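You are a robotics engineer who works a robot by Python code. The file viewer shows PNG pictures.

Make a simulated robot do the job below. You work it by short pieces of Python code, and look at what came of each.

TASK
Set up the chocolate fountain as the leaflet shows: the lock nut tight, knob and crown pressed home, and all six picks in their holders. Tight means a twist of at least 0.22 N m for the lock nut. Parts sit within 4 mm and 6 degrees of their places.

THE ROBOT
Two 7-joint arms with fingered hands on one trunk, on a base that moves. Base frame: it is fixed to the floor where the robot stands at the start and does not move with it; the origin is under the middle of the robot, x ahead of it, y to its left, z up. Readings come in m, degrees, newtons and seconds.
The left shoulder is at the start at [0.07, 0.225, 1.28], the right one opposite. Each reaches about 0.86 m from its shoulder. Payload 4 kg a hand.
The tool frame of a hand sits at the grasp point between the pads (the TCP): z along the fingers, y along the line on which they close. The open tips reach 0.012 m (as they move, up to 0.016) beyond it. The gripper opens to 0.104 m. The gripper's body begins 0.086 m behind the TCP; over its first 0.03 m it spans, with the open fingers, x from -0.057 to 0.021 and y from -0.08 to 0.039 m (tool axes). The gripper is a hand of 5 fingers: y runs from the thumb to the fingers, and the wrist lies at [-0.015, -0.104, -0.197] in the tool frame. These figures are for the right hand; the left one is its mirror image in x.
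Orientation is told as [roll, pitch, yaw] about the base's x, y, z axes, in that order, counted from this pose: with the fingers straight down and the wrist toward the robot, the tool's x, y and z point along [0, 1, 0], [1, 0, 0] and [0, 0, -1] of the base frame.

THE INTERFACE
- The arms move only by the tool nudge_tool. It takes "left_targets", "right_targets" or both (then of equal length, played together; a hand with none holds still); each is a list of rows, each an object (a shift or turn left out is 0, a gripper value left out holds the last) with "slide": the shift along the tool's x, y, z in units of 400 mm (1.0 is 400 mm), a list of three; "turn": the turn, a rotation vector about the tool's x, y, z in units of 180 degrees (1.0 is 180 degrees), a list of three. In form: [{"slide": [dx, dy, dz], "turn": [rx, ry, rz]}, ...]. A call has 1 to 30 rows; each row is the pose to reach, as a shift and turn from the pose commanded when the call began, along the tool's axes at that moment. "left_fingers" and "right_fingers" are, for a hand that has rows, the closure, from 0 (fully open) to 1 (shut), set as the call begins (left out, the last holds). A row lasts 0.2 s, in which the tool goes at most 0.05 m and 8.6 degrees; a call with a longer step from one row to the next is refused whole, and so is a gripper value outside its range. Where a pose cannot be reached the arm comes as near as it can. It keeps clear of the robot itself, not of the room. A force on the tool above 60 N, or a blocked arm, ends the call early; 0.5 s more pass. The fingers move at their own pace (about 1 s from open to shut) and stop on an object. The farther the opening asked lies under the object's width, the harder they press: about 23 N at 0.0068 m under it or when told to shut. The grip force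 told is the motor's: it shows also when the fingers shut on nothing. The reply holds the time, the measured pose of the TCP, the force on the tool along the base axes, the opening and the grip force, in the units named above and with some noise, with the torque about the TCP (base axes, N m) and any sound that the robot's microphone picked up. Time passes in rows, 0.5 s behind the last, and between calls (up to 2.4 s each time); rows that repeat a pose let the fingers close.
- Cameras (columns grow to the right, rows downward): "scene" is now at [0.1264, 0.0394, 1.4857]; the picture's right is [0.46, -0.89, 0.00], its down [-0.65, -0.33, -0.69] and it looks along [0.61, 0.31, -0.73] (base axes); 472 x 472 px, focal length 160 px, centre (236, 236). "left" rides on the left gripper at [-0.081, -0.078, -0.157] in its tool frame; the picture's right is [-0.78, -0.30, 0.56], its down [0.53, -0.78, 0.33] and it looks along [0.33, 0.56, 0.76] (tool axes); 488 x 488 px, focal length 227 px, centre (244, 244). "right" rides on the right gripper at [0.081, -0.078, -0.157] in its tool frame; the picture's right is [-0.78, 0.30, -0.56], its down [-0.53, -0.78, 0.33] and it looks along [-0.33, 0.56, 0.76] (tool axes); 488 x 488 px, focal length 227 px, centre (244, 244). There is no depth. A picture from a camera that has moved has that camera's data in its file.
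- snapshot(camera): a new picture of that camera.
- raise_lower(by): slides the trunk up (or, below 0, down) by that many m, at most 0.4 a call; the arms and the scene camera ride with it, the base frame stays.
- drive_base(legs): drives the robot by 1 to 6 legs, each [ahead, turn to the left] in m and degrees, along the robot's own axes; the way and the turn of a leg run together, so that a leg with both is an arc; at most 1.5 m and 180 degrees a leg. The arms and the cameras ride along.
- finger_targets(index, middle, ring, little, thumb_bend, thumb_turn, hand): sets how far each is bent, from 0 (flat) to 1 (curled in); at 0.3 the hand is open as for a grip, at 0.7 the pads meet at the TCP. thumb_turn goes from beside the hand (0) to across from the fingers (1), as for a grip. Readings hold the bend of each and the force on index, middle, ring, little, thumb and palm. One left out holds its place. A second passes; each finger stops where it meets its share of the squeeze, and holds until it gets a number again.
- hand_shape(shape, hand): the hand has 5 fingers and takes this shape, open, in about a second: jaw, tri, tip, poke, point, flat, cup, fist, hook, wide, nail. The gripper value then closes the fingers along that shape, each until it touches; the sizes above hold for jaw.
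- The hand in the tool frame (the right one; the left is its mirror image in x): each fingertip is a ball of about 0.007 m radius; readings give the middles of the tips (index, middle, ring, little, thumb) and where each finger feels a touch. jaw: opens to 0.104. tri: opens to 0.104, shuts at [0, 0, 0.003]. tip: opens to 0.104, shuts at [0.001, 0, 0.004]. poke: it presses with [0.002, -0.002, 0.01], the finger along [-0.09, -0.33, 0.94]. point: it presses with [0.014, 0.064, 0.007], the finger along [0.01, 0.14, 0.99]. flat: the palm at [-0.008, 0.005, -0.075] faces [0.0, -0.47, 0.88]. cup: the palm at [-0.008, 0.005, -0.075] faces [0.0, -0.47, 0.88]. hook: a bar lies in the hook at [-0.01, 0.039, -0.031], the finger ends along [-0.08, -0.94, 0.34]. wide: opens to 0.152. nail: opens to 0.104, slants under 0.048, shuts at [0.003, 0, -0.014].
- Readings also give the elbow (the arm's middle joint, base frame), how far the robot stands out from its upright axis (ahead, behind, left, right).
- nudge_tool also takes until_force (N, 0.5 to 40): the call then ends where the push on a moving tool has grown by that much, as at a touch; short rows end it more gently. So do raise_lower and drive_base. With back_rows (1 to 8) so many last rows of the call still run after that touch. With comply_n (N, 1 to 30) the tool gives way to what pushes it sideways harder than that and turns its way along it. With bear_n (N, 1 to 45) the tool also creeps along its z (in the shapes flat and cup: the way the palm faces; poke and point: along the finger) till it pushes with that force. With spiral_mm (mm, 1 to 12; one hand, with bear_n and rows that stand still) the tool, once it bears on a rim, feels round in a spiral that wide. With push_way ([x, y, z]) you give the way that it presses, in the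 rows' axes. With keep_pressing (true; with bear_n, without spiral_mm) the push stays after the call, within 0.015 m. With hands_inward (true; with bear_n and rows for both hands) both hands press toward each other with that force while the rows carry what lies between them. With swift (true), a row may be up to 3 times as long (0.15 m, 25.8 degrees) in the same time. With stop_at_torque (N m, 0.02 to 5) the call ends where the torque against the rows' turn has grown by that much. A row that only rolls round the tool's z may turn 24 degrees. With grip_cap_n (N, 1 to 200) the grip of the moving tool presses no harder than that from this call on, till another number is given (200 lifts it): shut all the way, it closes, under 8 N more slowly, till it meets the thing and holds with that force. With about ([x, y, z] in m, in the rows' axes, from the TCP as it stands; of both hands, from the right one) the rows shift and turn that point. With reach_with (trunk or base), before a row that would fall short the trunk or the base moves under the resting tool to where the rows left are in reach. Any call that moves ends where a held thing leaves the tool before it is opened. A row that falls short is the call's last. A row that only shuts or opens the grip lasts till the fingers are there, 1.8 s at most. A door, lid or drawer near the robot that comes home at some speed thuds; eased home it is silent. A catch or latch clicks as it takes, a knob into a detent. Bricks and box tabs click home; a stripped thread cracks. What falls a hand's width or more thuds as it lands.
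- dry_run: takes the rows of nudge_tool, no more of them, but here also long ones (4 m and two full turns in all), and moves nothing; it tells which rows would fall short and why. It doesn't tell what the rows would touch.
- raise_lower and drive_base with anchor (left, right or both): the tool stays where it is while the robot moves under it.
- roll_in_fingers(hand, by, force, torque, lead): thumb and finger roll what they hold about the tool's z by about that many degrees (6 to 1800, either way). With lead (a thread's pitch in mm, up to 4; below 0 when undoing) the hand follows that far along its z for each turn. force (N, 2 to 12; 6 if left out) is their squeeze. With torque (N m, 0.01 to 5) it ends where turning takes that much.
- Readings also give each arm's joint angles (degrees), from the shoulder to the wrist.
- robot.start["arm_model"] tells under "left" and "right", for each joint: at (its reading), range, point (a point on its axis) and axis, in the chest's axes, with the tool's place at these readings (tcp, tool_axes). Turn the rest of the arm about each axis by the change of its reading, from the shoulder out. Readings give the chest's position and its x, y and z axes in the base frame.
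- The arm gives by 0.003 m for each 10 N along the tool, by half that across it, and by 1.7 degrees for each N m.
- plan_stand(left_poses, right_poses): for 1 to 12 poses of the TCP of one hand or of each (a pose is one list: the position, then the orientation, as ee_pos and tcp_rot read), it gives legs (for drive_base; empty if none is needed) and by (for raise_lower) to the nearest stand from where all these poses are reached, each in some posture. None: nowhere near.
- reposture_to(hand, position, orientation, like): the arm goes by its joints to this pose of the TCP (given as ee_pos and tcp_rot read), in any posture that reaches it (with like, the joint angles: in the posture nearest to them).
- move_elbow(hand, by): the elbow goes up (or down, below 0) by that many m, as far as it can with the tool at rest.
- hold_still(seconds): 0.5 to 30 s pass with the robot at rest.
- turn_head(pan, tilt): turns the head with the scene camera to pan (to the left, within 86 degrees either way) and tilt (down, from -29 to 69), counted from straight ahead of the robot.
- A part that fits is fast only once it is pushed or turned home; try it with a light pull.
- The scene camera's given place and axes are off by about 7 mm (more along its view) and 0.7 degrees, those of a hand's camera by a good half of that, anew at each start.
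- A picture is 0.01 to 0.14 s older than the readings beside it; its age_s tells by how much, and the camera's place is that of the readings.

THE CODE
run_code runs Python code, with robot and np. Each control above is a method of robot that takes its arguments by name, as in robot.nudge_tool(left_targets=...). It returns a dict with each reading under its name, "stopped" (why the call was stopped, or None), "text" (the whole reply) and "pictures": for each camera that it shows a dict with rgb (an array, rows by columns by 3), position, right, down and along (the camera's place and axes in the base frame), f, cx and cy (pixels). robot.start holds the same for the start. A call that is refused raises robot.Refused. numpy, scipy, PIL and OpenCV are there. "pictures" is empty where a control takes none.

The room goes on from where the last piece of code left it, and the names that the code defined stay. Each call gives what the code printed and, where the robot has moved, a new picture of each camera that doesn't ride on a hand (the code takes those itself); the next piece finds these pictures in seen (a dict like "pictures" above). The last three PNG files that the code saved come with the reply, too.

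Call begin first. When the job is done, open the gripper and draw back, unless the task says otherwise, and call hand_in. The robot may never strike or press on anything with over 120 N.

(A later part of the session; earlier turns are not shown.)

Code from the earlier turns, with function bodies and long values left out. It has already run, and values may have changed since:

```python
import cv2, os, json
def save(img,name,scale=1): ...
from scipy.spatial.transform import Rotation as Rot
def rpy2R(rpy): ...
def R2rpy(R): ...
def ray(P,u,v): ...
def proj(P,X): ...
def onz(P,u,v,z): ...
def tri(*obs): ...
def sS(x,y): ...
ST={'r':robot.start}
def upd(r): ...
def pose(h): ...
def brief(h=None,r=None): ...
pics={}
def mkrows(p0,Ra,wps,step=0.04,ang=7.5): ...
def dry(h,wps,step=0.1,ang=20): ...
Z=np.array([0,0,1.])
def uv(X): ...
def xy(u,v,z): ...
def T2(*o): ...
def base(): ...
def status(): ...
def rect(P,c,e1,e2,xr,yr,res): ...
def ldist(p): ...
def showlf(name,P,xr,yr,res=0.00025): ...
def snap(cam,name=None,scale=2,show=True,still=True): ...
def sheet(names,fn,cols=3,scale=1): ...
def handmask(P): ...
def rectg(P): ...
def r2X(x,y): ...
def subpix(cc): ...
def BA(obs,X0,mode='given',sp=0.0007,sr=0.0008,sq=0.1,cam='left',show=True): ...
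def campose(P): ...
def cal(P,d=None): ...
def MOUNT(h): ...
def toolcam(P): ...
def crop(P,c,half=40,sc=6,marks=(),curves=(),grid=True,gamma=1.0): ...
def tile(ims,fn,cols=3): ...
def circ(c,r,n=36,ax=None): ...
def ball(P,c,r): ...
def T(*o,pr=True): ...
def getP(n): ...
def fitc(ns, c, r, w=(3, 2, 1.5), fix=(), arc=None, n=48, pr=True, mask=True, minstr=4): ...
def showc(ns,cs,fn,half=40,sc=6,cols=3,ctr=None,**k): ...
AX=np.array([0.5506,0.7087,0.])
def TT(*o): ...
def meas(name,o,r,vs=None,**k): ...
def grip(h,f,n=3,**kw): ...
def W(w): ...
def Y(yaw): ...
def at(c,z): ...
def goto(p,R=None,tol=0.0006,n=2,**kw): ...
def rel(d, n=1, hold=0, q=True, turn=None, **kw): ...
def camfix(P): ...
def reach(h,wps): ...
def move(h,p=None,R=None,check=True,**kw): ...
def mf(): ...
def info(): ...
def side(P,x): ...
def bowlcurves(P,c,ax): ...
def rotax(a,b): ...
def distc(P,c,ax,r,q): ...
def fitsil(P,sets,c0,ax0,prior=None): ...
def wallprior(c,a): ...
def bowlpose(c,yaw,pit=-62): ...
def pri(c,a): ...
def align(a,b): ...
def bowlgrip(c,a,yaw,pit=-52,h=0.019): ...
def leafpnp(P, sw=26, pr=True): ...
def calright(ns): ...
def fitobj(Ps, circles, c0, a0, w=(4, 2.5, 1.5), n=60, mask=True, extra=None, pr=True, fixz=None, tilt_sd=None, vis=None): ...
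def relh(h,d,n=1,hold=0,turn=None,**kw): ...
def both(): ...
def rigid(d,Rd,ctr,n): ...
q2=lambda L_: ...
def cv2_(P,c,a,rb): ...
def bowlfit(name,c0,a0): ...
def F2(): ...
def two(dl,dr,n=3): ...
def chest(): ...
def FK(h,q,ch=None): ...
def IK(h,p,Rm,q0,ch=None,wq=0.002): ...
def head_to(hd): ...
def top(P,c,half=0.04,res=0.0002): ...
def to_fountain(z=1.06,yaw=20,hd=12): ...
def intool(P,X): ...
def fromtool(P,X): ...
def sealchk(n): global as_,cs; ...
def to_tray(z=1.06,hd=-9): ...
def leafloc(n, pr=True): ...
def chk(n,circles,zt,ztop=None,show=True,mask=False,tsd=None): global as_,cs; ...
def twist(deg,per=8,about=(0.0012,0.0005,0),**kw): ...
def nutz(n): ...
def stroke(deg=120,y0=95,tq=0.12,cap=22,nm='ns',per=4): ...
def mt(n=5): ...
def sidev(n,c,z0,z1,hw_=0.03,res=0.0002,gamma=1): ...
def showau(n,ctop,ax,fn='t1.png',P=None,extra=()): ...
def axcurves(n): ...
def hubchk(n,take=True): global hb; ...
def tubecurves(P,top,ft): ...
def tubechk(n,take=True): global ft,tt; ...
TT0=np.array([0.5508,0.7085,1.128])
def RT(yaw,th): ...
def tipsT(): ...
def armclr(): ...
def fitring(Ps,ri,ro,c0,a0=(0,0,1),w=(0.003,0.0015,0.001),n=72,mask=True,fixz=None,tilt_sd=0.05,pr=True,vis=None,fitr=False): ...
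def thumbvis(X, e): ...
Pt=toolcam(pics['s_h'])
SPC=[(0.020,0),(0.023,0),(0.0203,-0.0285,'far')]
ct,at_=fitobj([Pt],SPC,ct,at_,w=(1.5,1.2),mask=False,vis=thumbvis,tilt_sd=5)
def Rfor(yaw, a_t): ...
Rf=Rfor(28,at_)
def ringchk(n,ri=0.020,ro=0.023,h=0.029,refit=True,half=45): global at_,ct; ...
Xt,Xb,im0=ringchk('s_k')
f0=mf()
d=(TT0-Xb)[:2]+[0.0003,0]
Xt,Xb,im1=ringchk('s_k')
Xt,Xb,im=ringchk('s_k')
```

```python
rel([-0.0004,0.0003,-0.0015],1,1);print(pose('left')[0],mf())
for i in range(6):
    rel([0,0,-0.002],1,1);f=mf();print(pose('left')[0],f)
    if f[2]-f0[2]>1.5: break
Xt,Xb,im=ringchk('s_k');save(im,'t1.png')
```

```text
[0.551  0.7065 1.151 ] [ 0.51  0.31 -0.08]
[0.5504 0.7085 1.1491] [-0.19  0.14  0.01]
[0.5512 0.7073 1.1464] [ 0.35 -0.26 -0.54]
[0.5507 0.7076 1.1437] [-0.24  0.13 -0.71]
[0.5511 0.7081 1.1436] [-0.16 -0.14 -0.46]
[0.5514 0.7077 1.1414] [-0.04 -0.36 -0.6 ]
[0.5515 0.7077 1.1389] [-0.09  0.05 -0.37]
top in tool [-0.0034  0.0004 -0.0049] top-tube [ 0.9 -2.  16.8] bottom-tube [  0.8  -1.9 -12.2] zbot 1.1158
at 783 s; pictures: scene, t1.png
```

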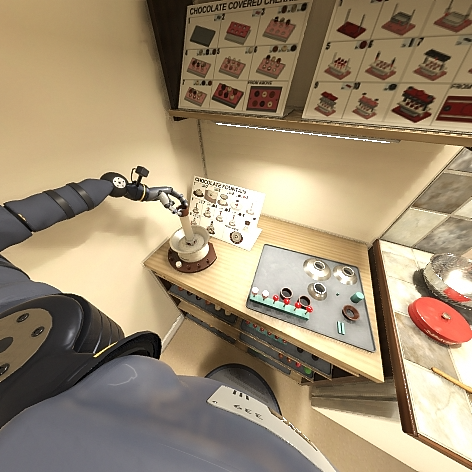

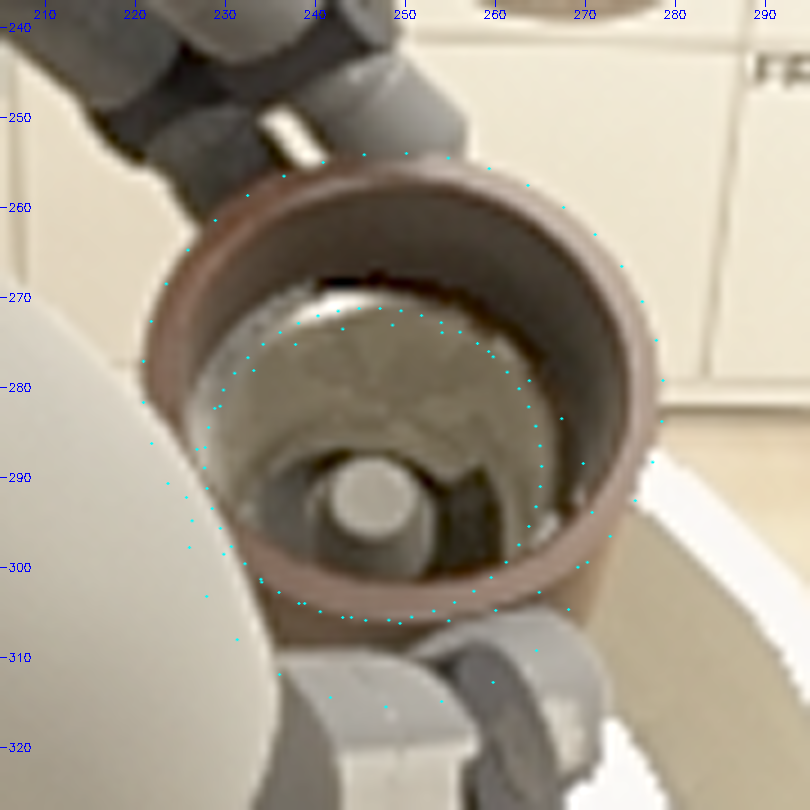

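```python
def slide_down(line,zend,st=0.008,flim=2.5,f0=np.array([0,0,-0.4]),n=2):
    while True:
        p=pose('left')[0]
        if p[2]-zend<0.001: break
        dz=min(st,p[2]-zend)
        rel(np.r_[np.clip((line-p[:2])*0.6,-0.001,0.001),-dz],n,2)
        r=ST['r'];f=np.array(r.get('left_mean force',r['left_wrist_force']));p=pose('left')[0]
        print(p,f,r['left_finger forces'],r['stopped'] or '')
        if np.linalg.norm(f-f0)>flim or r['stopped']: print('halt');return False
    return True
line=pose('left')[0][:2]+(TT0-Xb)[:2]*0.8;print(line)
slide_down(line,1.06)
Xt,Xb,im=ringchk('s_k',refit=False,half=70);save(pics['s_k']['rgb'],'t1.png',2)
```

```text
[0.5509 0.7093]
[0.5516 0.7082 1.1314] [-0.3   0.05 -0.29] [2.9, 4.6, 0.1, 0.0, 7.0, 0.0] 
[0.5502 0.7109 1.1229] [ 0.15 -0.09 -0.49] [2.7, 4.0, 0.0, 0.0, 6.7, 0.0] 
[0.552  0.7086 1.1139] [ 0.04  0.26 -0.63] [2.8, 4.1, 0.0, 0.1, 6.8, 0.0] 
[0.5504 0.7082 1.1062] [-0.39 -0.15 -0.28] [2.7, 4.1, 0.1, 0.1, 6.7, 0.0] 
[0.5521 0.7098 1.0976] [ 0.1  -0.48  0.28] [2.7, 4.0, 0.0, 0.0, 6.7, 0.1] 
[0.5507 0.7078 1.0899] [ 0.41 -0.12  0.01] [2.8, 4.2, 0.1, 0.0, 6.7, 0.0] 
[0.5496 0.7095 1.0823] [ 0.03 -0.23 -0.75] [2.8, 4.2, 0.1, 0.0, 6.7, 0.1] 
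[0.5512 0.7102 1.0734] [ 0.22 -0.48  0.31] [2.1, 4.7, 0.0, 0.0, 6.9, 0.1] 
[0.5504 0.7085 1.0667] [-0.16  0.67 -0.66] [2.1, 4.7, 0.0, 0.0, 6.9, 0.0] 
[0.5508 0.7098 1.0595] [-0.17  0.06 -0.15] [2.1, 4.5, 0.0, 0.0, 6.9, 0.0] 
top in tool [-0.0034  0.0004 -0.0049] top-tube [  0.4   1.2 -62.5] bottom-tube [  0.3   1.3 -91.5] zbot 1.0365
at 793 s; pictures: scene, t1.png
```

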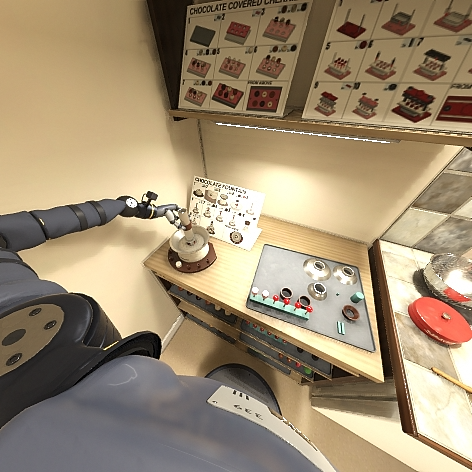

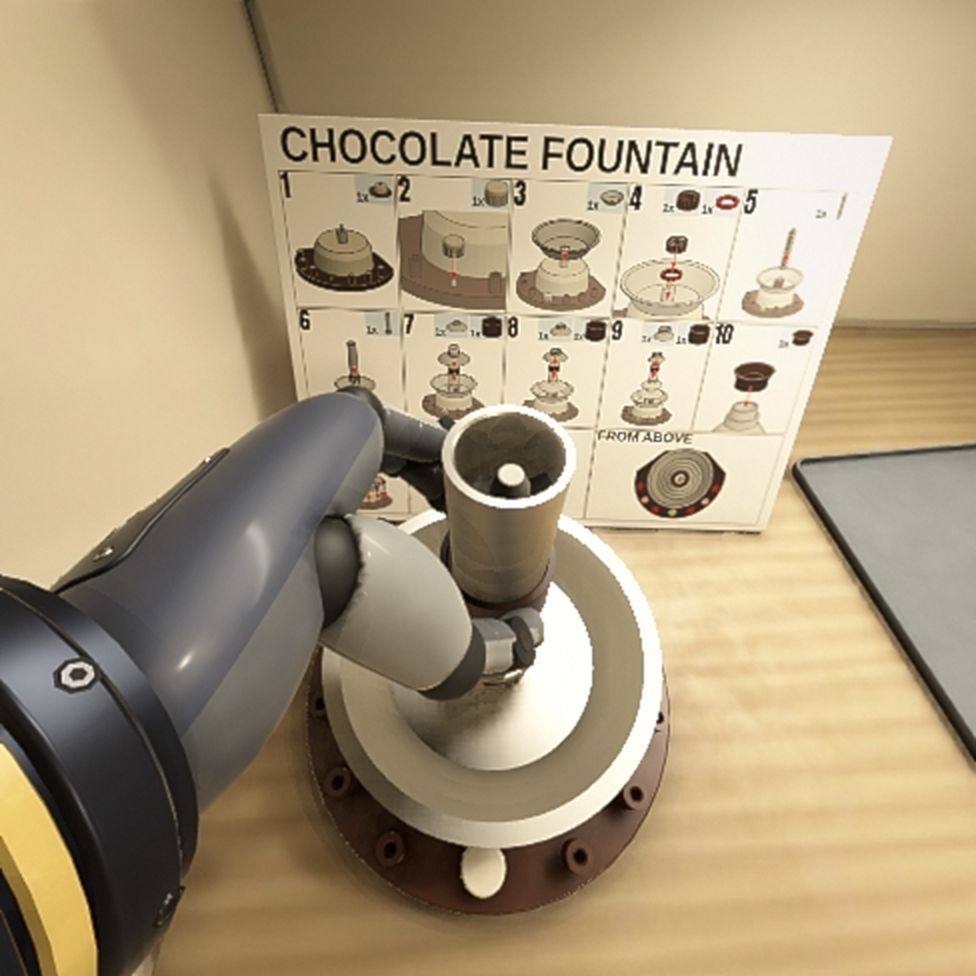

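```python
line=np.array([0.5508,0.7090])
if slide_down(line,0.998,st=0.007):
    for i in range(8):
        rel([0,0,-0.0012],1,1);f=mf();print(pose('left')[0],f)
        if f[2]>0.8: break
Xt,Xb,im=ringchk('s_k',refit=False,half=70);save(pics['s_k']['rgb'],'t1.png',2)
```

```text
[0.5497 0.7086 1.0525] [0.26 0.17 0.01] [2.4, 4.5, 0.0, 0.1, 6.9, 0.0] 
[0.5505 0.7088 1.0464] [-0.11 -0.59  0.25] [2.4, 4.4, 0.0, 0.0, 7.0, 0.0] 
[0.5506 0.7091 1.0386] [-0.22 -0.15  0.28] [2.3, 4.4, 0.0, 0.1, 7.1, 0.1] 
[0.5516 0.7086 1.0305] [ 0.11 -0.34 -0.07] [2.5, 4.6, 0.0, 0.1, 6.7, 0.1] 
[0.5514 0.7089 1.0244] [ 0.4  -0.31 -0.5 ] [3.0, 4.4, 0.1, 0.0, 6.7, 0.0] 
[0.5514 0.7093 1.0183] [ 0.31  0.23 -0.47] [2.9, 5.0, 0.1, 0.0, 6.6, 0.0] 
[0.5491 0.7092 1.011 ] [-0.17  0.02 -0.43] [2.5, 4.9, 0.0, 0.1, 6.7, 0.1] 
[0.5507 0.7082 1.0048] [-0.27  0.24  0.21] [2.5, 5.0, 0.0, 0.0, 7.2, 0.1] 
[0.5531 0.7089 0.997 ] [-0.02 -1.01 -0.3 ] [2.3, 4.9, 0.0, 0.0, 7.6, 0.1] 
[0.5514 0.7097 0.9961] [-0.53 -0.17 -0.29]
[0.5526 0.7088 0.9948] [-0.45 -0.13 -0.04]
[0.5525 0.7098 0.9933] [-0.57 -0.32 -0.14]
[0.552  0.7096 0.9938] [ 0.06 -0.56  1.32]
top in tool [-0.0034  0.0004 -0.0049] top-tube [   1.7    1.4 -128.8] bottom-tube [   1.6    1.5 -157.8] zbot 0.9702
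at 806 s; pictures: scene, t1.png
```

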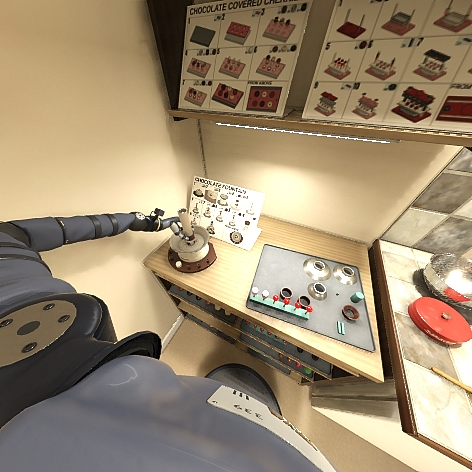

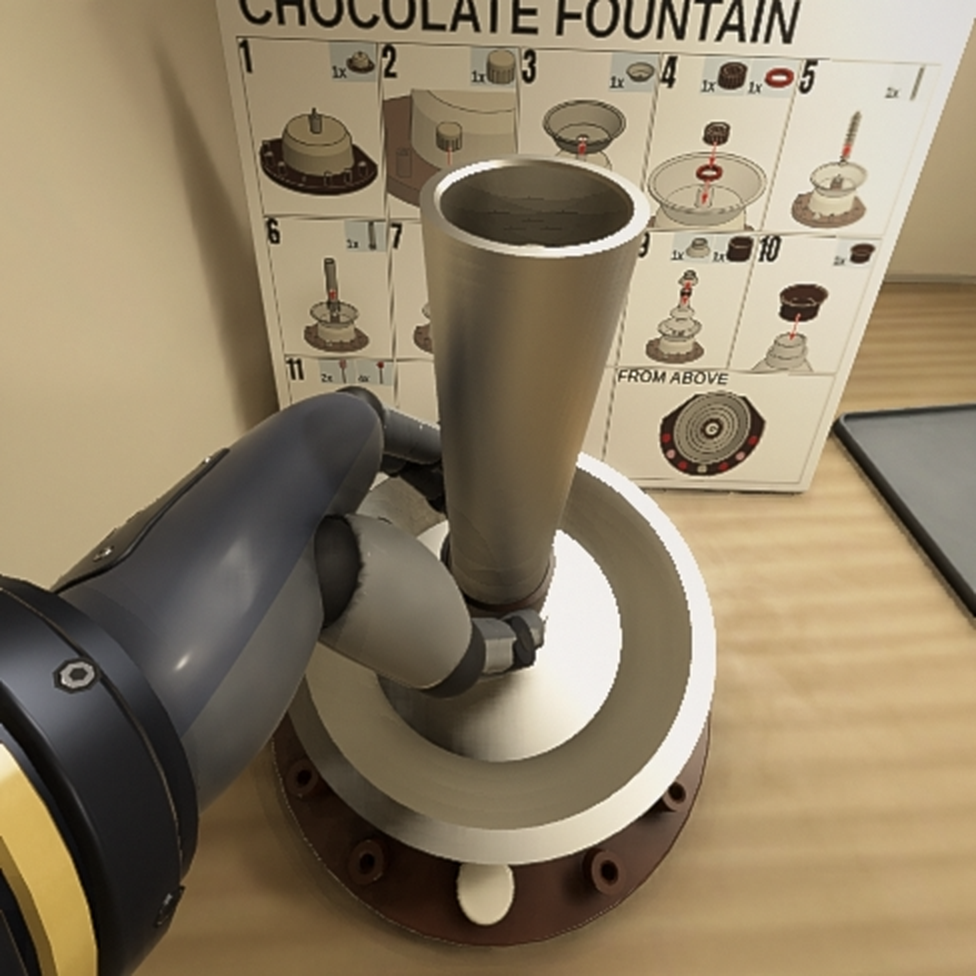

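```python
grip('left',W(0.052),3);brief('left')
grip('left',W(0.066),3)
r=rel([0,0,0.04],5,1,q=False)
r=rel([0,0,0.14],10,1,q=False)
snap('left','s_l');leafloc('s_l')
save(sidev('s_l',AX,0.93,1.15,0.05,0.00025),'t2.png')
```

```text
left t 808.3 p [0.5516, 0.7096, 0.9934] rot [-37.3, 0.4, 27.6] F [-0.8, -1.0, 0.8] T [-0.01, 0.01, 0.0] w 0.0513 g 0.1 ff [0.0, 0.0, 0.0, 0.0, 0.1, 0.1] stop None
left t 811.0 p [0.5495, 0.7105, 1.0324] rot [-37.3, 0.3, 27.8] F [-0.2, 0.2, -0.3] T [-0.03, 0.0, 0.01] w 0.0645 g 0.1 ff [0.0, 0.0, 0.0, 0.0, 0.1, 0.0] stop None
left t 813.4 p [0.5514, 0.7112, 1.1724] rot [-37.3, 0.3, 27.7] F [-0.3, -0.1, -0.6] T [-0.03, 0.01, -0.02] w 0.0645 g 0.0 ff [0.0, 0.0, 0.0, 0.1, 0.0, 0.1] stop None
leaf 43 [-0.61 -1.13  0.66]
at 814 s; pictures: scene, s_l.png, t2.png
```

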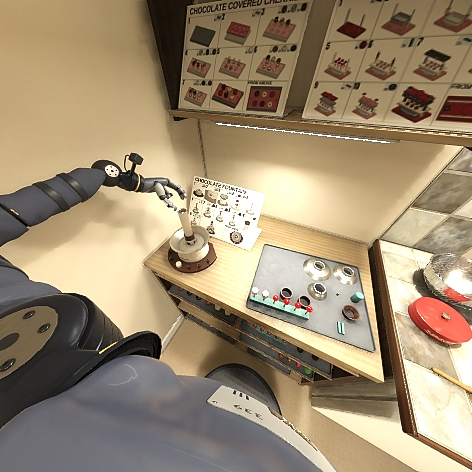

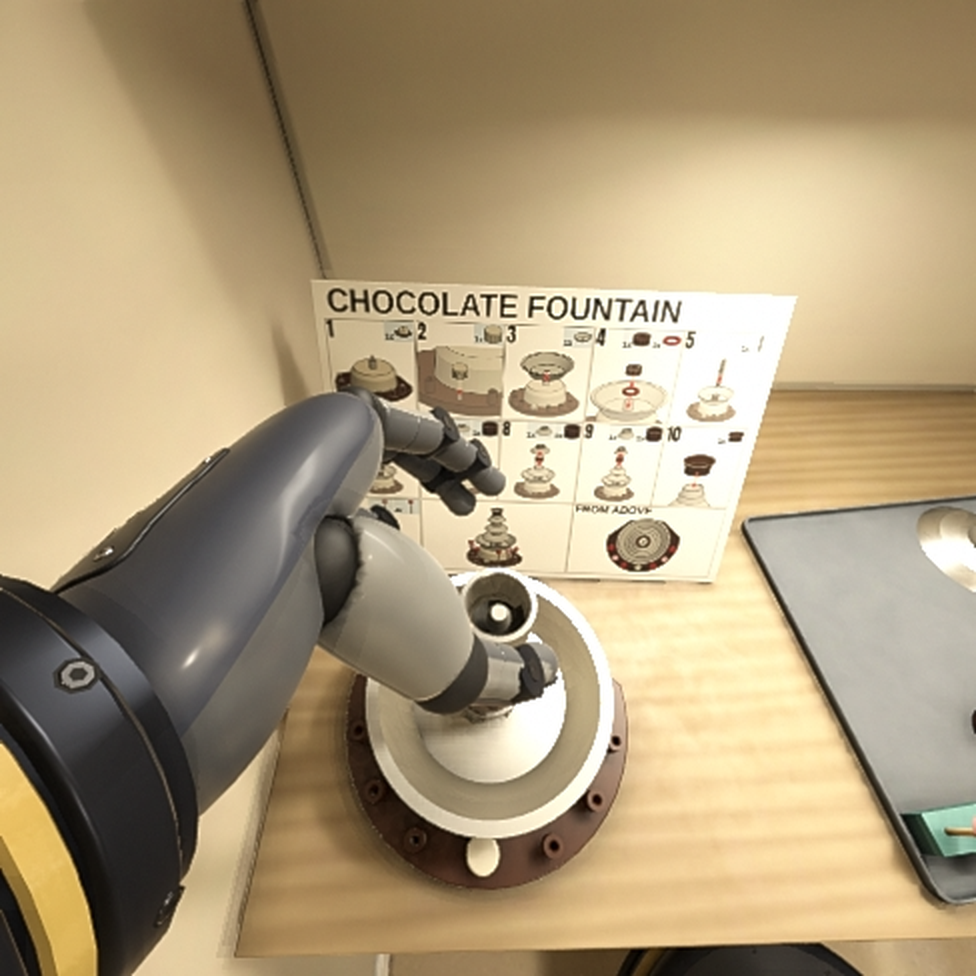

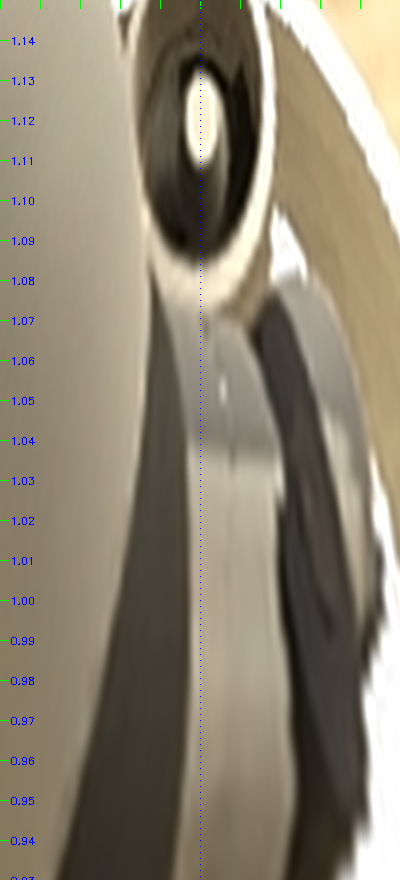

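```python
move('left',xy(0.70,0.28,1.19),RT(10,40),q=True,step=0.03)
snap('left','s_m',show=False)
move('left',xy(0.72,0.18,1.08),RT(5,40),q=True,step=0.03);print(armclr())
head_to(-5);status()
tL=np.array([0.8315,0.1576,0.898]);tM=np.array([0.8797,0.0422,0.897]);tS=np.array([0.7189,0.1212,0.897])
for yaw in (-15,0,15,30):
    for t_ in (tL,tM):
        print(yaw,reach('left',[(at(t_,1.0),RT(yaw,45)),(at(t_,0.89),RT(yaw,45))]))
```

```text
0.20466046150552777
base uv [0.1693 0.1202] head -5.4 chest z 1.3134 stop None
  left uv [0.7125 0.0113 1.0813] rot [-39.8, 0.0, -12.9] elbow [0.5834 0.4756 1.2549] q [75.1, 49.5, -87.5, 108.7, 61.4, -34.2, 75.1]
  right uv [ 0.3002 -0.397   1.2381] rot [-0.3, -0.2, -18.0] elbow [-0.0995 -0.2883  1.4051] q [69.4, 136.5, -52.3, 137.6, 102.9, -59.2, 23.1]
-15 (True, 'every row is in reach')
-15 (False, 'left hand would fall short: row 5, 6 (row 5: the arm is stretched; short by 0.022 m and 0.0 degrees; the last pose is in reach with the trunk moved by -0.1 m; with reach_with the robot looks for a place from which the rows are in reach)')
0 (True, 'every row is in reach')
0 (True, 'every row is in reach')
15 (True, 'every row is in reach')
15 (True, 'every row is in reach')
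30 (True, 'every row is in reach')
30 (True, 'every row is in reach')
at 820 s; pictures: scene
```

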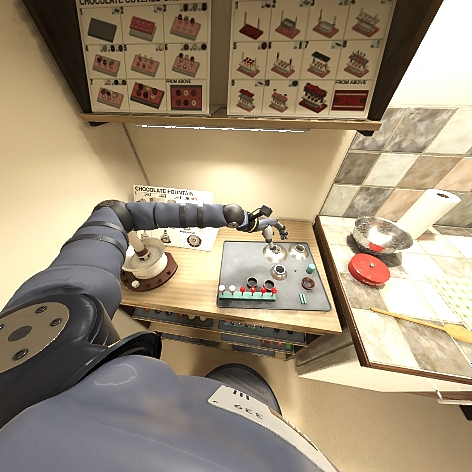

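```python
upd(robot.hand_shape(shape='tip',hand='left'));grip('left',W(0.066),3)
goto(xy(0.80,0.07,0.97),RT(0,45));snap('left','L_a',show=False);print(armclr())
goto(xy(0.79,0.03,0.98),RT(45,45));snap('left','L_b',show=False);print(armclr())
goto(xy(0.86,0.02,0.96),RT(20,45));snap('left','L_c',show=False);print(armclr())
goto(xy(0.83,0.10,0.92),RT(10,45));snap('left','L_d',show=False);print(armclr());status()
ns=['L_a','L_b','L_c','L_d']
tile([cv2.resize(pics[n]['rgb'],None,fx=1.8,fy=1.8,interpolation=cv2.INTER_CUBIC) for n in ns],'t1.png',2)
TI={}
for k,c in (('L',tL),('M',tM),('S',tS)):
    TI[k]=fitring(ns,0.020,0.0237,c,fitr=True,w=(0.004,0.002,0.001))[0]
save(np.vstack([np.hstack([sidev(n,TI[k],0.82,0.93,0.07,0.0003) for n in ns]) for k in 'LMS']),'t2.png')
```

```text
0.17102130300604665
0.2484972834442677
0.21148853057011943
0.17532926196786552
base uv [0.1693 0.1202] head -5.3 chest z 1.3142 stop None
  left uv [0.8299 0.099  0.9211] rot [-44.8, -0.1, 10.2] elbow [0.5456 0.4743 1.1602] q [49.7, 46.8, -76.4, 82.8, 37.2, -17.2, 90.5]
  right uv [ 0.2989 -0.3971  1.2383] rot [-0.4, -0.3, -18.1] elbow [-0.0974 -0.2834  1.4044] q [69.4, 136.5, -52.2, 137.6, 102.9, -59.2, 23.1]
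c [0.8318 0.1567 0.8952] a [-0.0002 -0.0002  1.    ] rm 0.0215 n 208 med 0.21
c [0.8778 0.043  0.895 ] a [0.     0.0001 1.    ] rm 0.0213 n 229 med 0.16
c [0.7172 0.1214 0.8946] a [0.0004 0.0001 1.    ] rm 0.0221 n 215 med 0.20
at 837 s; pictures: scene, t1.png, t2.png
```

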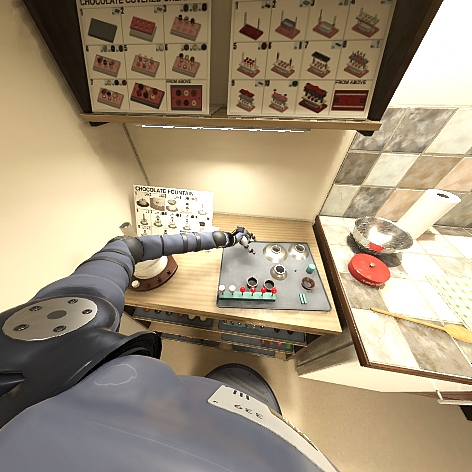

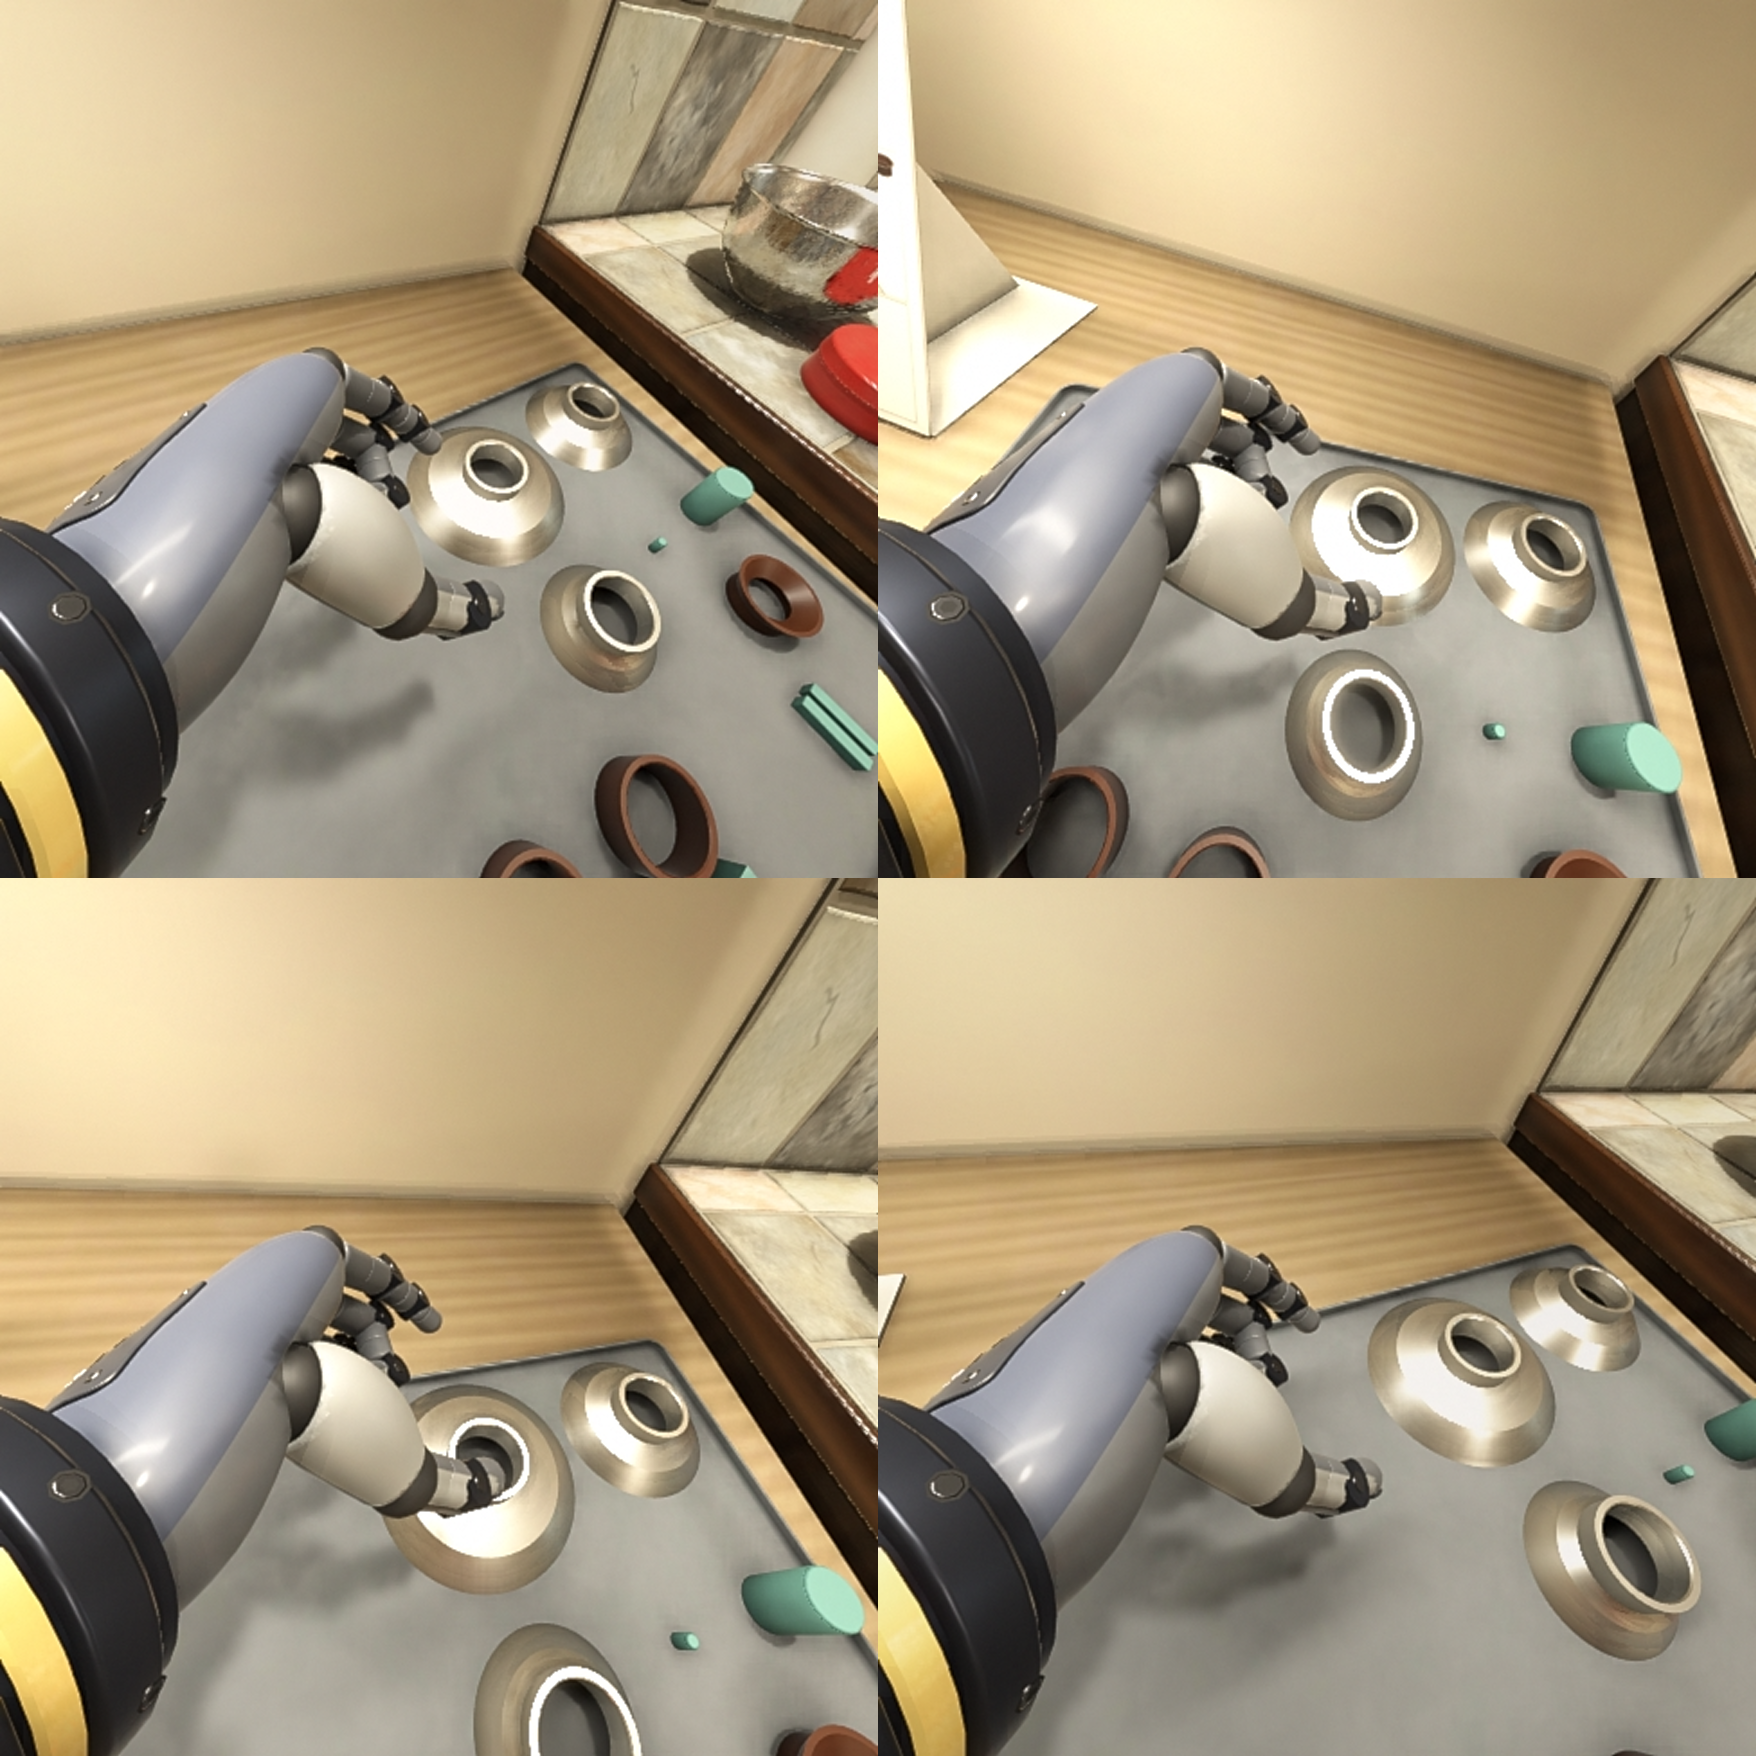

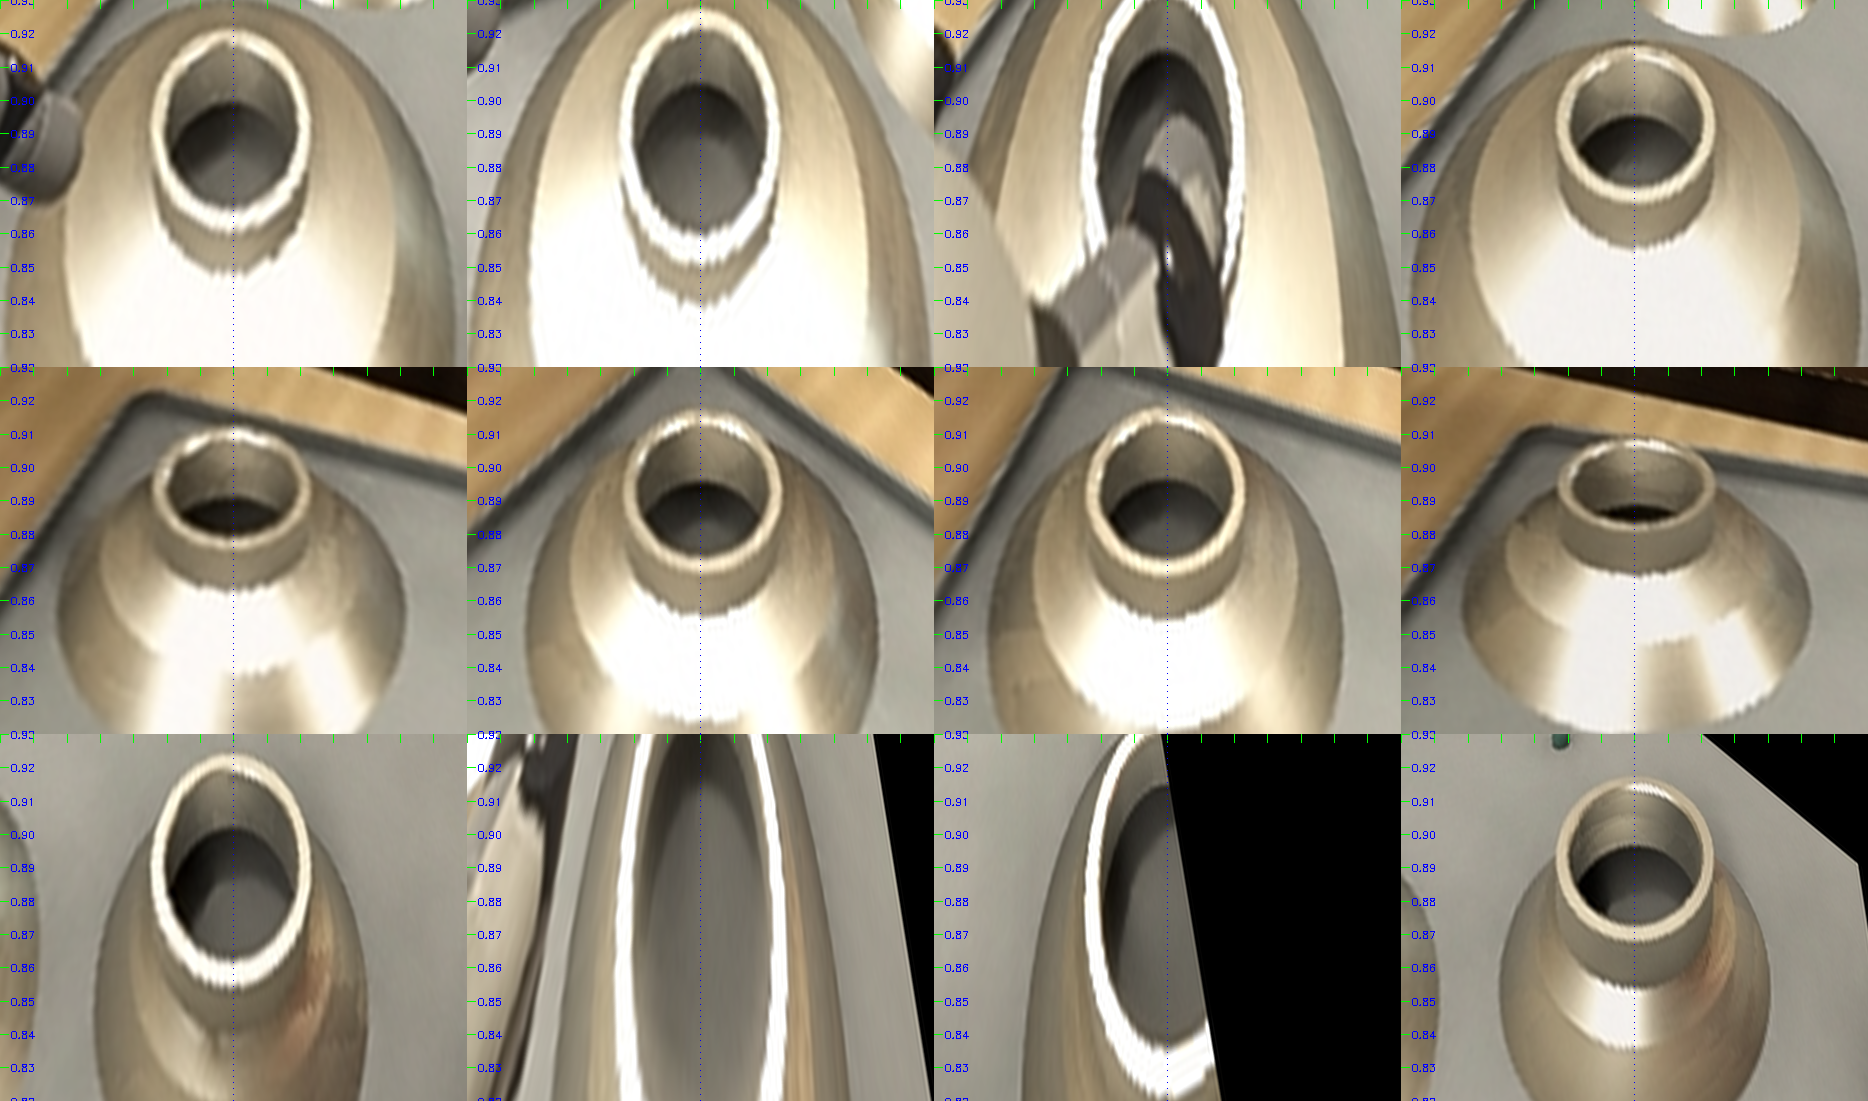

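```python
CT=np.array([0.002,0.0005,0.0037])
Rg=RT(20,42);pg=at(TI['L'],0.8895)-Rg@CT
move('left',xy(0.83,0.09,0.94),Rg,q=True)
goto(pg+[0,0,0.03],Rg);grip('left',W(0.060),3)
move('left',pg+[0,0,0.008],Rg,step=0.005,until_force=3)
snap('left','L_e',show=False);print(pics['L_e']['tips'])
c,a=fitring(['L_e'],0.020,0.0235,TI['L'],fixz=(TI['L'],0.0005),mask=False,vis=thumbvis)
Xt=intool('L_e',c);print('in tool',Xt,'miss',Rg@(Xt-CT))
Pt=toolcam(pics['L_e'])
def ballc(P,X,r=0.007): return proj(P,circ(X,r,24,X-P['position']))
save(crop(Pt,(250,285),60,8,curves=[ballc(Pt,pics['L_e']['tips'][i]) for i in (0,1,4)]+[proj(getP('L_e'),circ(c,0.0235))],gamma=0.8),'t1.png')
```

```text
left t 842.4 p [0.8314, 0.1572, 0.9017] rot [-42.2, 0.1, 19.7] F [0.6, 0.0, -0.6] T [0.02, -0.02, 0.01] w 0.0608 g 0.2 ff [0.0, 0.0, 0.1, 0.0, 0.0, 0.0] stop None
[[-0.0002  0.0368  0.0033]
 [ 0.0094 -0.0041 -0.0464]
 [ 0.0249 -0.0074 -0.0543]
 [ 0.0367 -0.0081 -0.0615]
 [ 0.     -0.0377  0.0035]]
c [0.8322 0.1574 0.8954] a [-0.0001  0.0001  1.    ] rm 0.0218 n 60 med 0.11
in tool [0.0042 0.0007 0.004 ] miss [-0.0002  0.0014 -0.0017]
at 843 s; pictures: scene, t1.png
```

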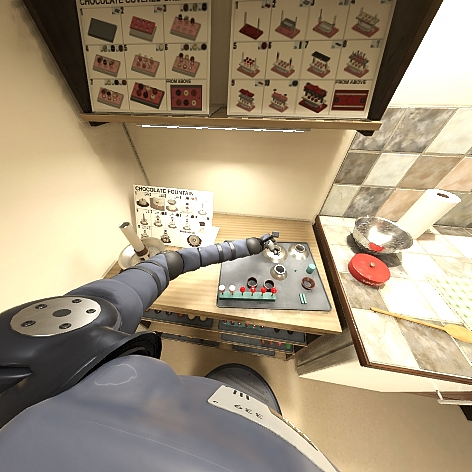

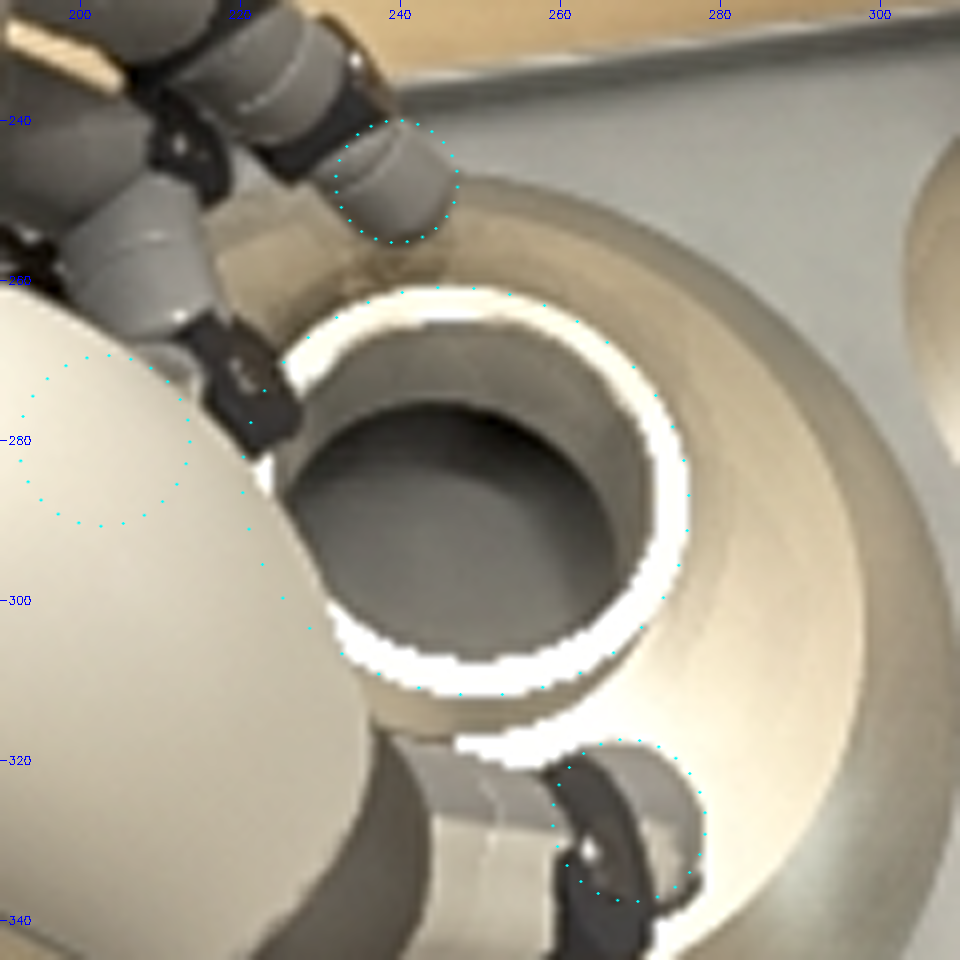

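```python
r=ST['r'];print([k for k in r if k.startswith('left')]);print(r.get('left_finger bends'))
print(r['text'][:1500])
for px in [(227,277),(222,282),(224,270),(221,274)]:
    o,d=ray(Pt,*px)
    for x in (0.002,0.009):
        X=o+d*(x-o[0])/d[0]
        print(px,X,[round(float(np.hypot(X[0]*np.cos(t)-(X[2]-0.0035)*np.sin(t),X[1])),4) for t in np.radians([42,50,60])])
```

```text
['left_ee_pos', 'left_tcp_rot', 'left_wrist_force', 'left_mean force', 'left_ft_torque', 'left_width', 'left_gripper_force', 'left_shape', 'left_bend', 'left_finger forces', 'left_fingertips', 'left_joint angles', 'left_elbow']
None
time: 842.9
left_ee_pos: [0.8313, 0.157, 0.902]
left_tcp_rot: [-42.2, 0.1, 19.7]
left_wrist_force: [0.1, -0.5, -0.6]
left_mean force: [0.18, -0.07, 0.01]
left_ft_torque: [0.02, 0.0, 0.03]
left_width: 0.0608
left_gripper_force: 0.1
left_shape: tip
left_bend: [0.46, 0.93, 0.95, 0.96, 0.47, 1.0]
left_finger forces: [0.0, 0.0, 0.1, 0.2, 0.1, 0.0]
left_fingertips: [[-0.0002, 0.0368, 0.0033], [0.0094, -0.0041, -0.0464], [0.0249, -0.0074, -0.0543], [0.0367, -0.0081, -0.0615], [0.0, -0.0377, 0.0035]]
left_joint angles: [45.7, 25.4, -66.2, 72.6, 14.7, -34.9, 104.3]
left_elbow: [0.4661, 0.4674, 1.1063]
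right_ee_pos: [0.3731, -0.3295, 1.2381]
right_tcp_rot: [-0.4, -0.2, -18.1]
right_wrist_force: [-0.2, -0.1, -0.4]
right_mean force: [-0.42, 0.21, -0.01]
right_ft_torque: [-0.01, 0.03, -0.02]
right_width: 0.0275
right_gripper_force: 0.1
right_shape: tri
right_bend: [0.6, 0.6, 0.95, 0.96, 0.59, 1.0]
right_finger forces: [0.0, 0.1, 0.1, 0.0, 0.1, 0.1]
right_fingertips: [[0.0079, 0.0201, 0.0045], [-0.0089, 0.0203, 0.0037], [-0.0246, -0.0077, -0.0554], [-0.0375, -0.0094, -0.0609], [0.0001, -0.0204, 0.0033]]
right_joint angles: [69.4, 136.4, -52.1, 137.5, 103.0, -59.3, 23.1]
right_elbow: [-0.039, -0.2971, 1.4044]
trunk travel left (down, up): [-0.808, 0.132]
robot x, y, heading: [0.1419, 0.1515, -5.3]
stands out: [0.733, 0.27, 0.43, 0.54]
chest position: [0.1419, 0.1482, 1.3121]
chest axes: [[0.9957, -0.0927, -0.0001], [0.0927, 0.9957, 0.0001], [0.0001, -0.0001, 1.0]]
head pan, tilt: [25.0, 44.
(227, 277) [ 0.002  -0.0014 -0.0286] [0.023, 0.0259, 0.0288]
(227, 277) [ 0.009   0.0054 -0.0173] [0.0213, 0.0224, 0.0231]
(222, 282) [ 0.002  -0.0074 -0.0365] [0.0292, 0.0328, 0.0364]
(222, 282) [ 0.009  -0.0011 -0.0259] [0.0264, 0.0284, 0.03]
(224, 270) [ 0.002   0.0042 -0.0298] [0.0241, 0.0271, 0.0301]
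(224, 270) [ 0.009   0.0116 -0.0186] [0.0244, 0.0255, 0.0263]
(221, 274) [ 0.002  -0.0006 -0.035 ] [0.0273, 0.0308, 0.0344]
(221, 274) [ 0.009   0.0063 -0.0243] [0.0261, 0.0278, 0.0293]
at 843 s; pictures: none, as the robot has not moved
```

```python
CT=np.array([0.0,0.0,0.0035])
cL=c.copy()
Rg=RT(20,48);pg=at(cL,0.8893)-Rg@CT
goto(pg+[0,0,0.012],Rg)
def centre(n,c,ri,ro,R,zc,vis=thumbvis):
    snap('left',n,show=False)
    c,a=fitring([n],ri,ro,c,fixz=(c,0.0003),mask=False,vis=vis,pr=False)
    d=R@(intool(n,c)-CT);print('miss',(d*1000).round(1),'pinch z %.4f'%fromtool(n,CT)[2]);return c,d
c,d=centre('L_e',cL,0.020,0.0235,Rg,0)
rel([d[0],d[1],-0.008],3,1)
c,d=centre('L_e',c,0.020,0.0235,Rg,0)
rel([d[0]*0.8,d[1]*0.8,-(0.006-d[2])],2,1,q=False)
c,d=centre('L_e',c,0.020,0.0235,Rg,0)
save(crop(toolcam(pics['L_e']),(250,285),60,8,gamma=0.8),'t1.png')
```

```text
miss [-0.   0.  -6.6] pinch z 0.9023
miss [-1.6  0.1  1.2] pinch z 0.8947
left t 847.4 p [0.8306, 0.1603, 0.8914] rot [-47.9, 0.2, 19.8] F [-0.4, 0.8, 0.4] T [0.03, 0.01, 0.03] w 0.0608 g 0.1 ff [0.1, 0.1, 0.0, 0.1, 0.0, 0.0] stop None
miss [-0.3 -0.   7. ] pinch z 0.8885
at 848 s; pictures: scene, t1.png
```

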